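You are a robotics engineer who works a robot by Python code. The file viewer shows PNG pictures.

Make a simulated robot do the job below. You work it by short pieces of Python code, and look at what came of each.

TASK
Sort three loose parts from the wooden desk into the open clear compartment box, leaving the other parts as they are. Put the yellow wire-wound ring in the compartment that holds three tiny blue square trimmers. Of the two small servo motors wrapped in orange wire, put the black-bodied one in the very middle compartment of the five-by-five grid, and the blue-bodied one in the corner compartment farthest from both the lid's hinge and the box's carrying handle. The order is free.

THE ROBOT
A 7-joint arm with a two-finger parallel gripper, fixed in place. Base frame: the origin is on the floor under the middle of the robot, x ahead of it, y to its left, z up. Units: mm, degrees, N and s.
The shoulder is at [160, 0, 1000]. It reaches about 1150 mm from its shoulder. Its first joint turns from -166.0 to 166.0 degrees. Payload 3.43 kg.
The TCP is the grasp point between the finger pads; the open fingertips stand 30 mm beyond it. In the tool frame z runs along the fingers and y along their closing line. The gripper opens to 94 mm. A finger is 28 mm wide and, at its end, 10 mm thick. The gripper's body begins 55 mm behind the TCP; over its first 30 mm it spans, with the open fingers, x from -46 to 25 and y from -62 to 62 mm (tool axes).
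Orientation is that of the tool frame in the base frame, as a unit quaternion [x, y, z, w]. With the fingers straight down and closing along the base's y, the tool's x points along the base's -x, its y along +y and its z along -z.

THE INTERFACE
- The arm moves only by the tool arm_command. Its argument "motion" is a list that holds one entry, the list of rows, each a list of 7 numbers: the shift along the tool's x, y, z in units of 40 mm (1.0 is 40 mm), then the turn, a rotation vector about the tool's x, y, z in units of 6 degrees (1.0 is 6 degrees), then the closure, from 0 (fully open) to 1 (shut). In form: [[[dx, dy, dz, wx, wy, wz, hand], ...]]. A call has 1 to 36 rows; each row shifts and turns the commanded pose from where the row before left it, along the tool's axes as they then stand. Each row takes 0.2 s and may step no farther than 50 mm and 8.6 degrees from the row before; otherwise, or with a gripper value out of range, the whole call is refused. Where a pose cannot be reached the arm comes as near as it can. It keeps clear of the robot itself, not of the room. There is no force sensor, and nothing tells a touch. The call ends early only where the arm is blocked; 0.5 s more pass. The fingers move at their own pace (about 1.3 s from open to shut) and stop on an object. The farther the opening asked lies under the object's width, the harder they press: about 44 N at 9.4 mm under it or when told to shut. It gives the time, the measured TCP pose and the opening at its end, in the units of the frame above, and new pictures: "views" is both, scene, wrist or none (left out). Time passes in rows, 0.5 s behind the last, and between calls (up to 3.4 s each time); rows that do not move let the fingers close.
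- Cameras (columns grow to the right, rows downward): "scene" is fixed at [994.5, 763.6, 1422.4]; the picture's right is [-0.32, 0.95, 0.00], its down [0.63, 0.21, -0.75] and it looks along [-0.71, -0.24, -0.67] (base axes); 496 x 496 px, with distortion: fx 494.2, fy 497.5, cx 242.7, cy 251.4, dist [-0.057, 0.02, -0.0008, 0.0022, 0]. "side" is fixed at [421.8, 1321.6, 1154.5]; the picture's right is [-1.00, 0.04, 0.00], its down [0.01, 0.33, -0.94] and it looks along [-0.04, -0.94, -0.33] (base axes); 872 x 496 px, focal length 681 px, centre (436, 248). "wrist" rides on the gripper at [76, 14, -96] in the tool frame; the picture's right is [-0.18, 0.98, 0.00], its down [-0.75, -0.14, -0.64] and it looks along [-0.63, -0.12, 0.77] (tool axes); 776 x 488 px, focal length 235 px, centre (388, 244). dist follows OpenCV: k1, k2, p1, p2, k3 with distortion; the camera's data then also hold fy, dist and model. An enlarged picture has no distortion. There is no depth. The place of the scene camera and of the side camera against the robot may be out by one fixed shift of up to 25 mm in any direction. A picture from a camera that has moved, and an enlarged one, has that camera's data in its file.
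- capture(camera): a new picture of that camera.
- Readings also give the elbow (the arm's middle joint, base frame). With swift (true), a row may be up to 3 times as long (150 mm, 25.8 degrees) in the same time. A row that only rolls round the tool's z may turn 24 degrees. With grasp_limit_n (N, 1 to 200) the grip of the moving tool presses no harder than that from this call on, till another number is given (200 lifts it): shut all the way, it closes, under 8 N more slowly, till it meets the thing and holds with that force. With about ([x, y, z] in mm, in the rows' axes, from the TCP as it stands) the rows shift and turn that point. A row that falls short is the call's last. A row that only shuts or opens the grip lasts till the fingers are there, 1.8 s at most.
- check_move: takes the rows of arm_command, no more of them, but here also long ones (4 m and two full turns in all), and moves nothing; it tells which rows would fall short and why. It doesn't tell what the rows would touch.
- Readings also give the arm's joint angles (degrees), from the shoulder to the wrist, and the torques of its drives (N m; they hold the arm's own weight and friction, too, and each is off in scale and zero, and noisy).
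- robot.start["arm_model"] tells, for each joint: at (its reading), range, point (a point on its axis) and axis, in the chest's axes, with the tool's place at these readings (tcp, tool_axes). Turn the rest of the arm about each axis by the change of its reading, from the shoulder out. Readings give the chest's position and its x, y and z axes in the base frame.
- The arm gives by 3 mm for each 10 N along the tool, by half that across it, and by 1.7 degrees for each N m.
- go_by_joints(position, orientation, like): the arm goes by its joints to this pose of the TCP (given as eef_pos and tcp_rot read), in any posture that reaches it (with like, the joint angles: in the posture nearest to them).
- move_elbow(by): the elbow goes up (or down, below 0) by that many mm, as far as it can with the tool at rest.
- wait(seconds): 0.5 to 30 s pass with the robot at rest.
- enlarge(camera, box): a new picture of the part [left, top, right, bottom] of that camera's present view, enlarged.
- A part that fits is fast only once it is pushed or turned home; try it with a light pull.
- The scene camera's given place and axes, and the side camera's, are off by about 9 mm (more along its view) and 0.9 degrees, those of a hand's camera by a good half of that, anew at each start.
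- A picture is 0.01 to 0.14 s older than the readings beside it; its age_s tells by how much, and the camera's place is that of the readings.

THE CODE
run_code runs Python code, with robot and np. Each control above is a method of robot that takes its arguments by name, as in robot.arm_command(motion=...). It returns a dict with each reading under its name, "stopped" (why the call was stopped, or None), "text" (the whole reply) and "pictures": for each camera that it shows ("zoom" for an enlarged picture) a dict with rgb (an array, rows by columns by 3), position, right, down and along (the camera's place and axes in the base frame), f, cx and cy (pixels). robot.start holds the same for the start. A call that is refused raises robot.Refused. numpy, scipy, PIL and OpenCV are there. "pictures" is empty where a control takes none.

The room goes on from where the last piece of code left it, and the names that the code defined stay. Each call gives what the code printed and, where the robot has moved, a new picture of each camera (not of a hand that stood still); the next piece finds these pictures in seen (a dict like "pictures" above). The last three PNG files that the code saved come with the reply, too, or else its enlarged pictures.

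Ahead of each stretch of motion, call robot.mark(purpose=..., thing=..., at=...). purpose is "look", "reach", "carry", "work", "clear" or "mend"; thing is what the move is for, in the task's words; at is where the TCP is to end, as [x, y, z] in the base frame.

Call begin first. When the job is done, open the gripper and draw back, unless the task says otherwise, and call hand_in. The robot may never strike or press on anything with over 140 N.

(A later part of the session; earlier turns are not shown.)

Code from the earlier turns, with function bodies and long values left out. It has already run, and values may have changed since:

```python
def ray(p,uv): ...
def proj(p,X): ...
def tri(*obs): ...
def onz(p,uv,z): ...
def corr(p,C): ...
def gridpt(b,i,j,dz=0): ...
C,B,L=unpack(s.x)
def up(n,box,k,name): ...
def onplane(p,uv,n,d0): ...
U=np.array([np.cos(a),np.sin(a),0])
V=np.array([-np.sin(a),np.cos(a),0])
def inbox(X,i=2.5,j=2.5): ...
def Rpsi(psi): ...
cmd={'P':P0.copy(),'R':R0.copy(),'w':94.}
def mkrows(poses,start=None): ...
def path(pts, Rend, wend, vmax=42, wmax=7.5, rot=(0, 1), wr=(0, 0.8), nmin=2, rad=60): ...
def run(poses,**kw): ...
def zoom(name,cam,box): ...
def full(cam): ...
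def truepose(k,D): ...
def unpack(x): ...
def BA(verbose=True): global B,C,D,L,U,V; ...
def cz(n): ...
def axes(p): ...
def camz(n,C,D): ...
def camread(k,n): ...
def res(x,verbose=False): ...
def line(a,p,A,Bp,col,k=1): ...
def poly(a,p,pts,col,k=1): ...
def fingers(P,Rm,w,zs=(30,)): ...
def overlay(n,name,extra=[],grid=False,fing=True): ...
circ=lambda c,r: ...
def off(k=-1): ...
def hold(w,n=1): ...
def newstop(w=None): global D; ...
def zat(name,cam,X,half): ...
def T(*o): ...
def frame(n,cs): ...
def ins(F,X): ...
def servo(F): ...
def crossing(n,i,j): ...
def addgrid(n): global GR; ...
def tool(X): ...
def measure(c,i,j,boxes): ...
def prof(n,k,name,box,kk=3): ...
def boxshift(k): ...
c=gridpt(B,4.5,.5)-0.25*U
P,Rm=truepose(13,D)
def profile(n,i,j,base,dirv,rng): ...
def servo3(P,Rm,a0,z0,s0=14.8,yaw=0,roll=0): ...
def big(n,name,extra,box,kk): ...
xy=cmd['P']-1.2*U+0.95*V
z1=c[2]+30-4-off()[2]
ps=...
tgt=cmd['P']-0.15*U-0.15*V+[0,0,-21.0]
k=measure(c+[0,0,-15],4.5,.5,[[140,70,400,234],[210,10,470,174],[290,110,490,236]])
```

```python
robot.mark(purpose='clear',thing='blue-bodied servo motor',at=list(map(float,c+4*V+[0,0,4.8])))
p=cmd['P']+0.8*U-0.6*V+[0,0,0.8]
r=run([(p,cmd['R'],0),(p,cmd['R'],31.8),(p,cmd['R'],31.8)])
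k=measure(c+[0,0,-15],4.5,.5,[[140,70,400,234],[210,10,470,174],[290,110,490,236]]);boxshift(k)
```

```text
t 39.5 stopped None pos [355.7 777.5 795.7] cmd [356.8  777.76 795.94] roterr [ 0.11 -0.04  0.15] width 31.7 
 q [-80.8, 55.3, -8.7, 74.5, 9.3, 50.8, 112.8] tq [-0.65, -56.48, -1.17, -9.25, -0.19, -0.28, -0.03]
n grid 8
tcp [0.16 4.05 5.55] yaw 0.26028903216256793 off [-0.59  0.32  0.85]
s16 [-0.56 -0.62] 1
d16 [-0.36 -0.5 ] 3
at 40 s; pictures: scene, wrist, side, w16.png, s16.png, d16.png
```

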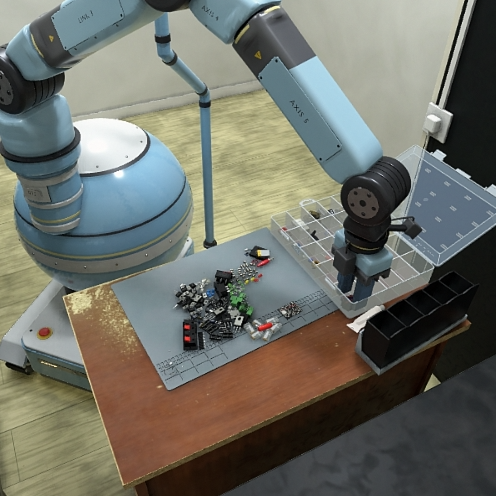

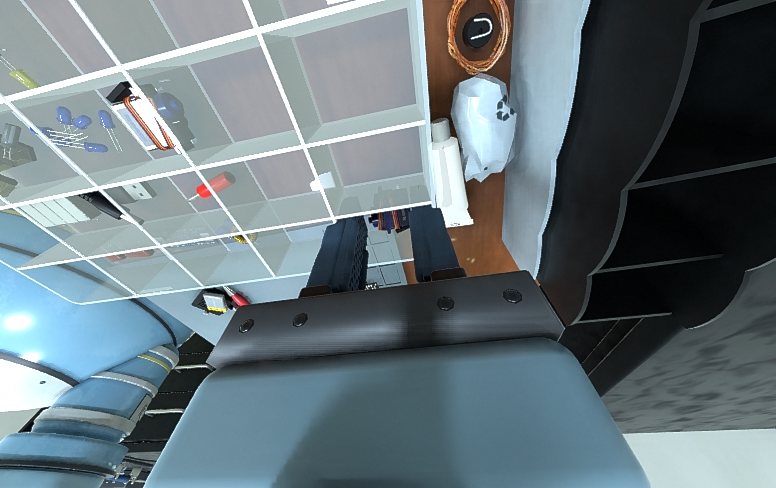

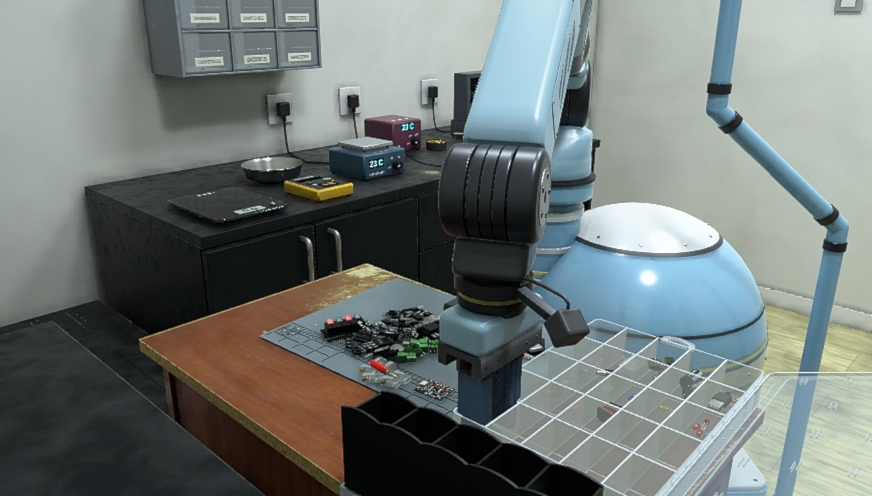

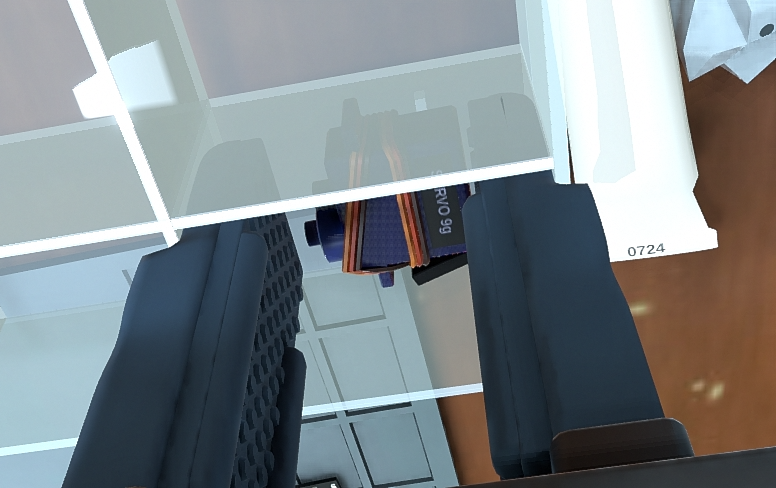

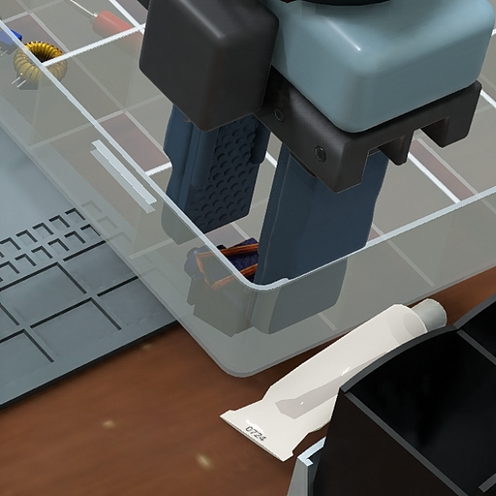

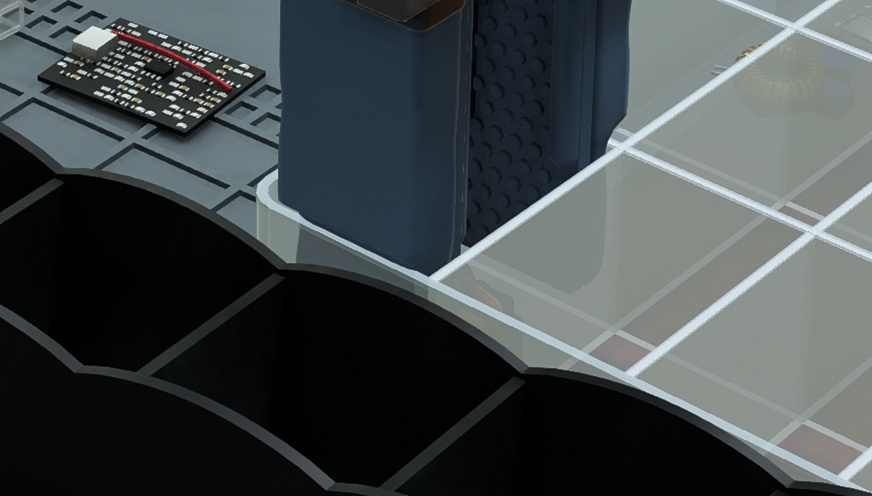

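```python
end=cmd['P']+[0,0,150]
robot.mark(purpose='clear',thing='compartment box',at=list(map(float,end)))
first=hold(28.4,1);cmd['w']=28.4
ps=path([end],cmd['R'],94,wr=(0.55,1.0),vmax=24)
print([(round(p[0][2]-cmd['P'][2]),round(p[2])) for p in ps])
r=run(first+ps+[ps[-1]]*2)
k=newstop()
zat('wf','wrist',gridpt(B,3.2,1.5,-20),85);zat('sf','scene',gridpt(B,3.0,1.8,-20),70);zat('df','side',gridpt(B,3,2,-10),100)
```

```text
[(5, 28), (20, 28), (42, 28), (64, 28), (86, 29), (108, 45), (130, 62), (145, 78), (150, 94)]
t 42.3 stopped None pos [356.5 776.8 948.3] cmd [356.8  777.76 945.94] roterr [ 0.11 -0.04  0.15] width 94.0 
 q [-81.3, 46.2, -9.9, 71.2, 8.0, 63.1, 113.8] tq [-0.62, -52.84, -0.99, -10.39, -0.12, -0.24, -0.02]
at 42 s; pictures: scene, wrist, side, 149_zoom.png, 150_zoom.png, 151_zoom.png
```

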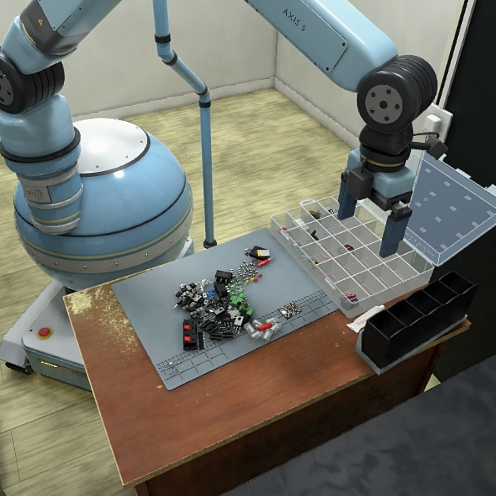

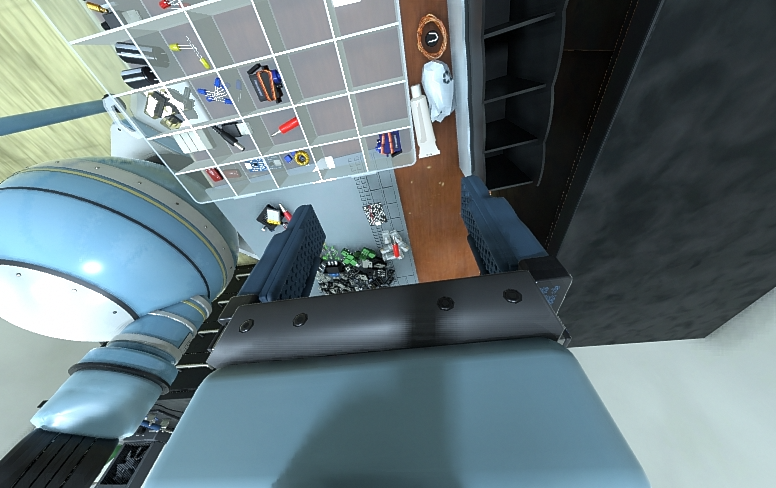

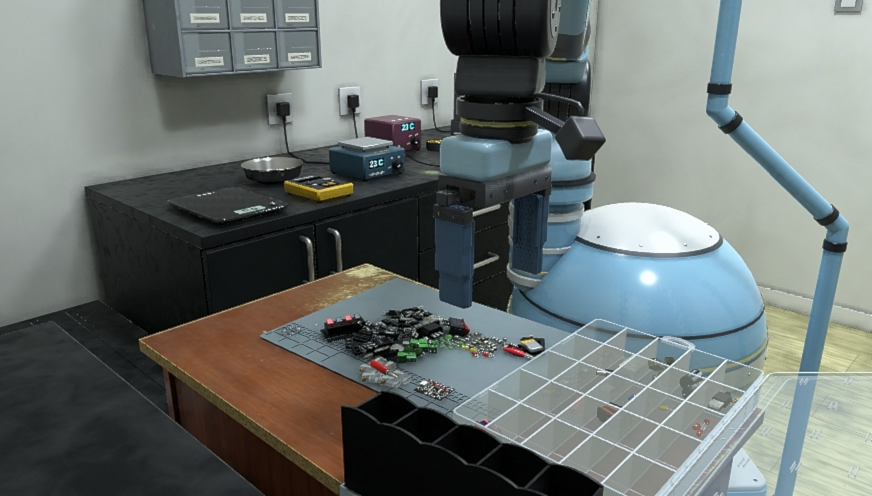

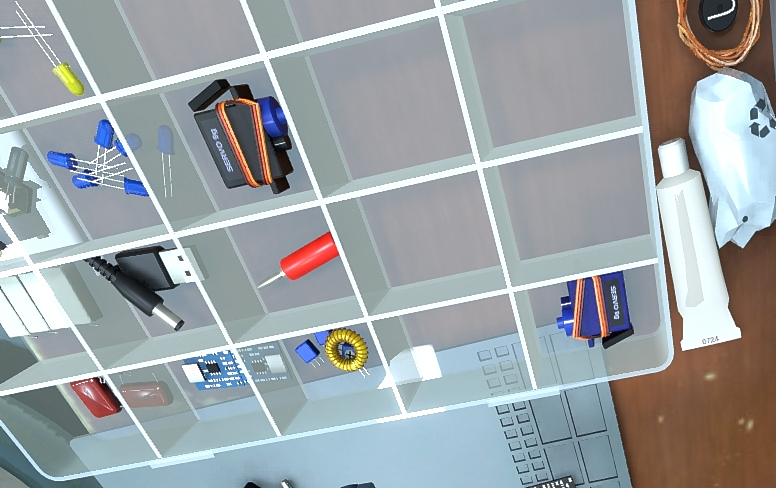

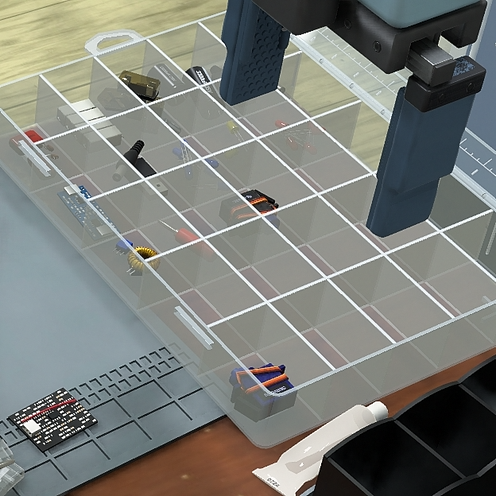

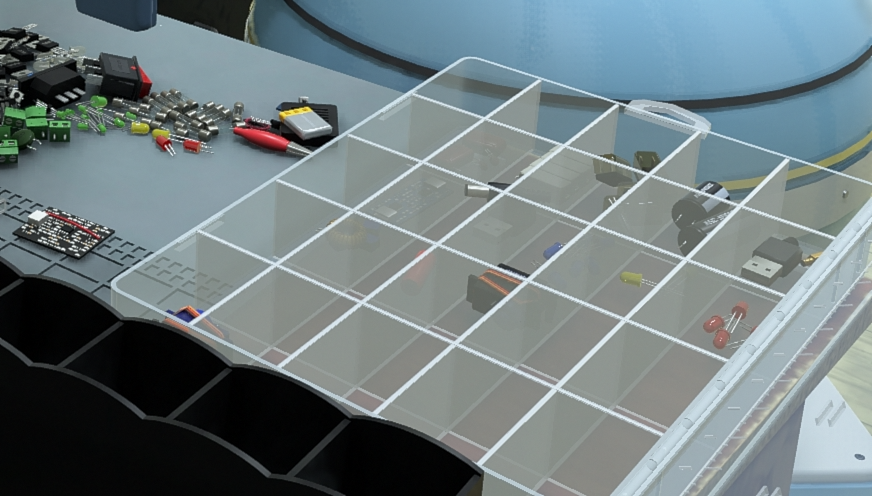

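```python
X,e=T(('wf',346,349),('sf',143,257));print('ring',inbox(X,2.5,.5),e)
print('black',inbox(onz(cz('wf'),(240,140),767),2.5,2.5),'blue',inbox(onz(cz('wf'),(597,308),767),4.5,.5))
for n in('sf','df'):
    o=[inbox(onz(cz(n),q,B[2]),i,j)[:2] for i in range(1,5) for j in range(1,5) for q in [crossing(n,i,j)] if q is not None];print(n,np.mean(o,0),len(o))
```

```text
ring [  1.96   1.83 -27.97] [1.0, 1.0]
black [ -1.49   1.12 -24.24] blue [  1.39  -0.   -24.24]
sf [-0.52 -0.58] 15
df [-0.24 -0.49] 16
at 42 s; pictures: none, as the robot has not moved
```

Request:
hand_in()

```text
Handed in.
```

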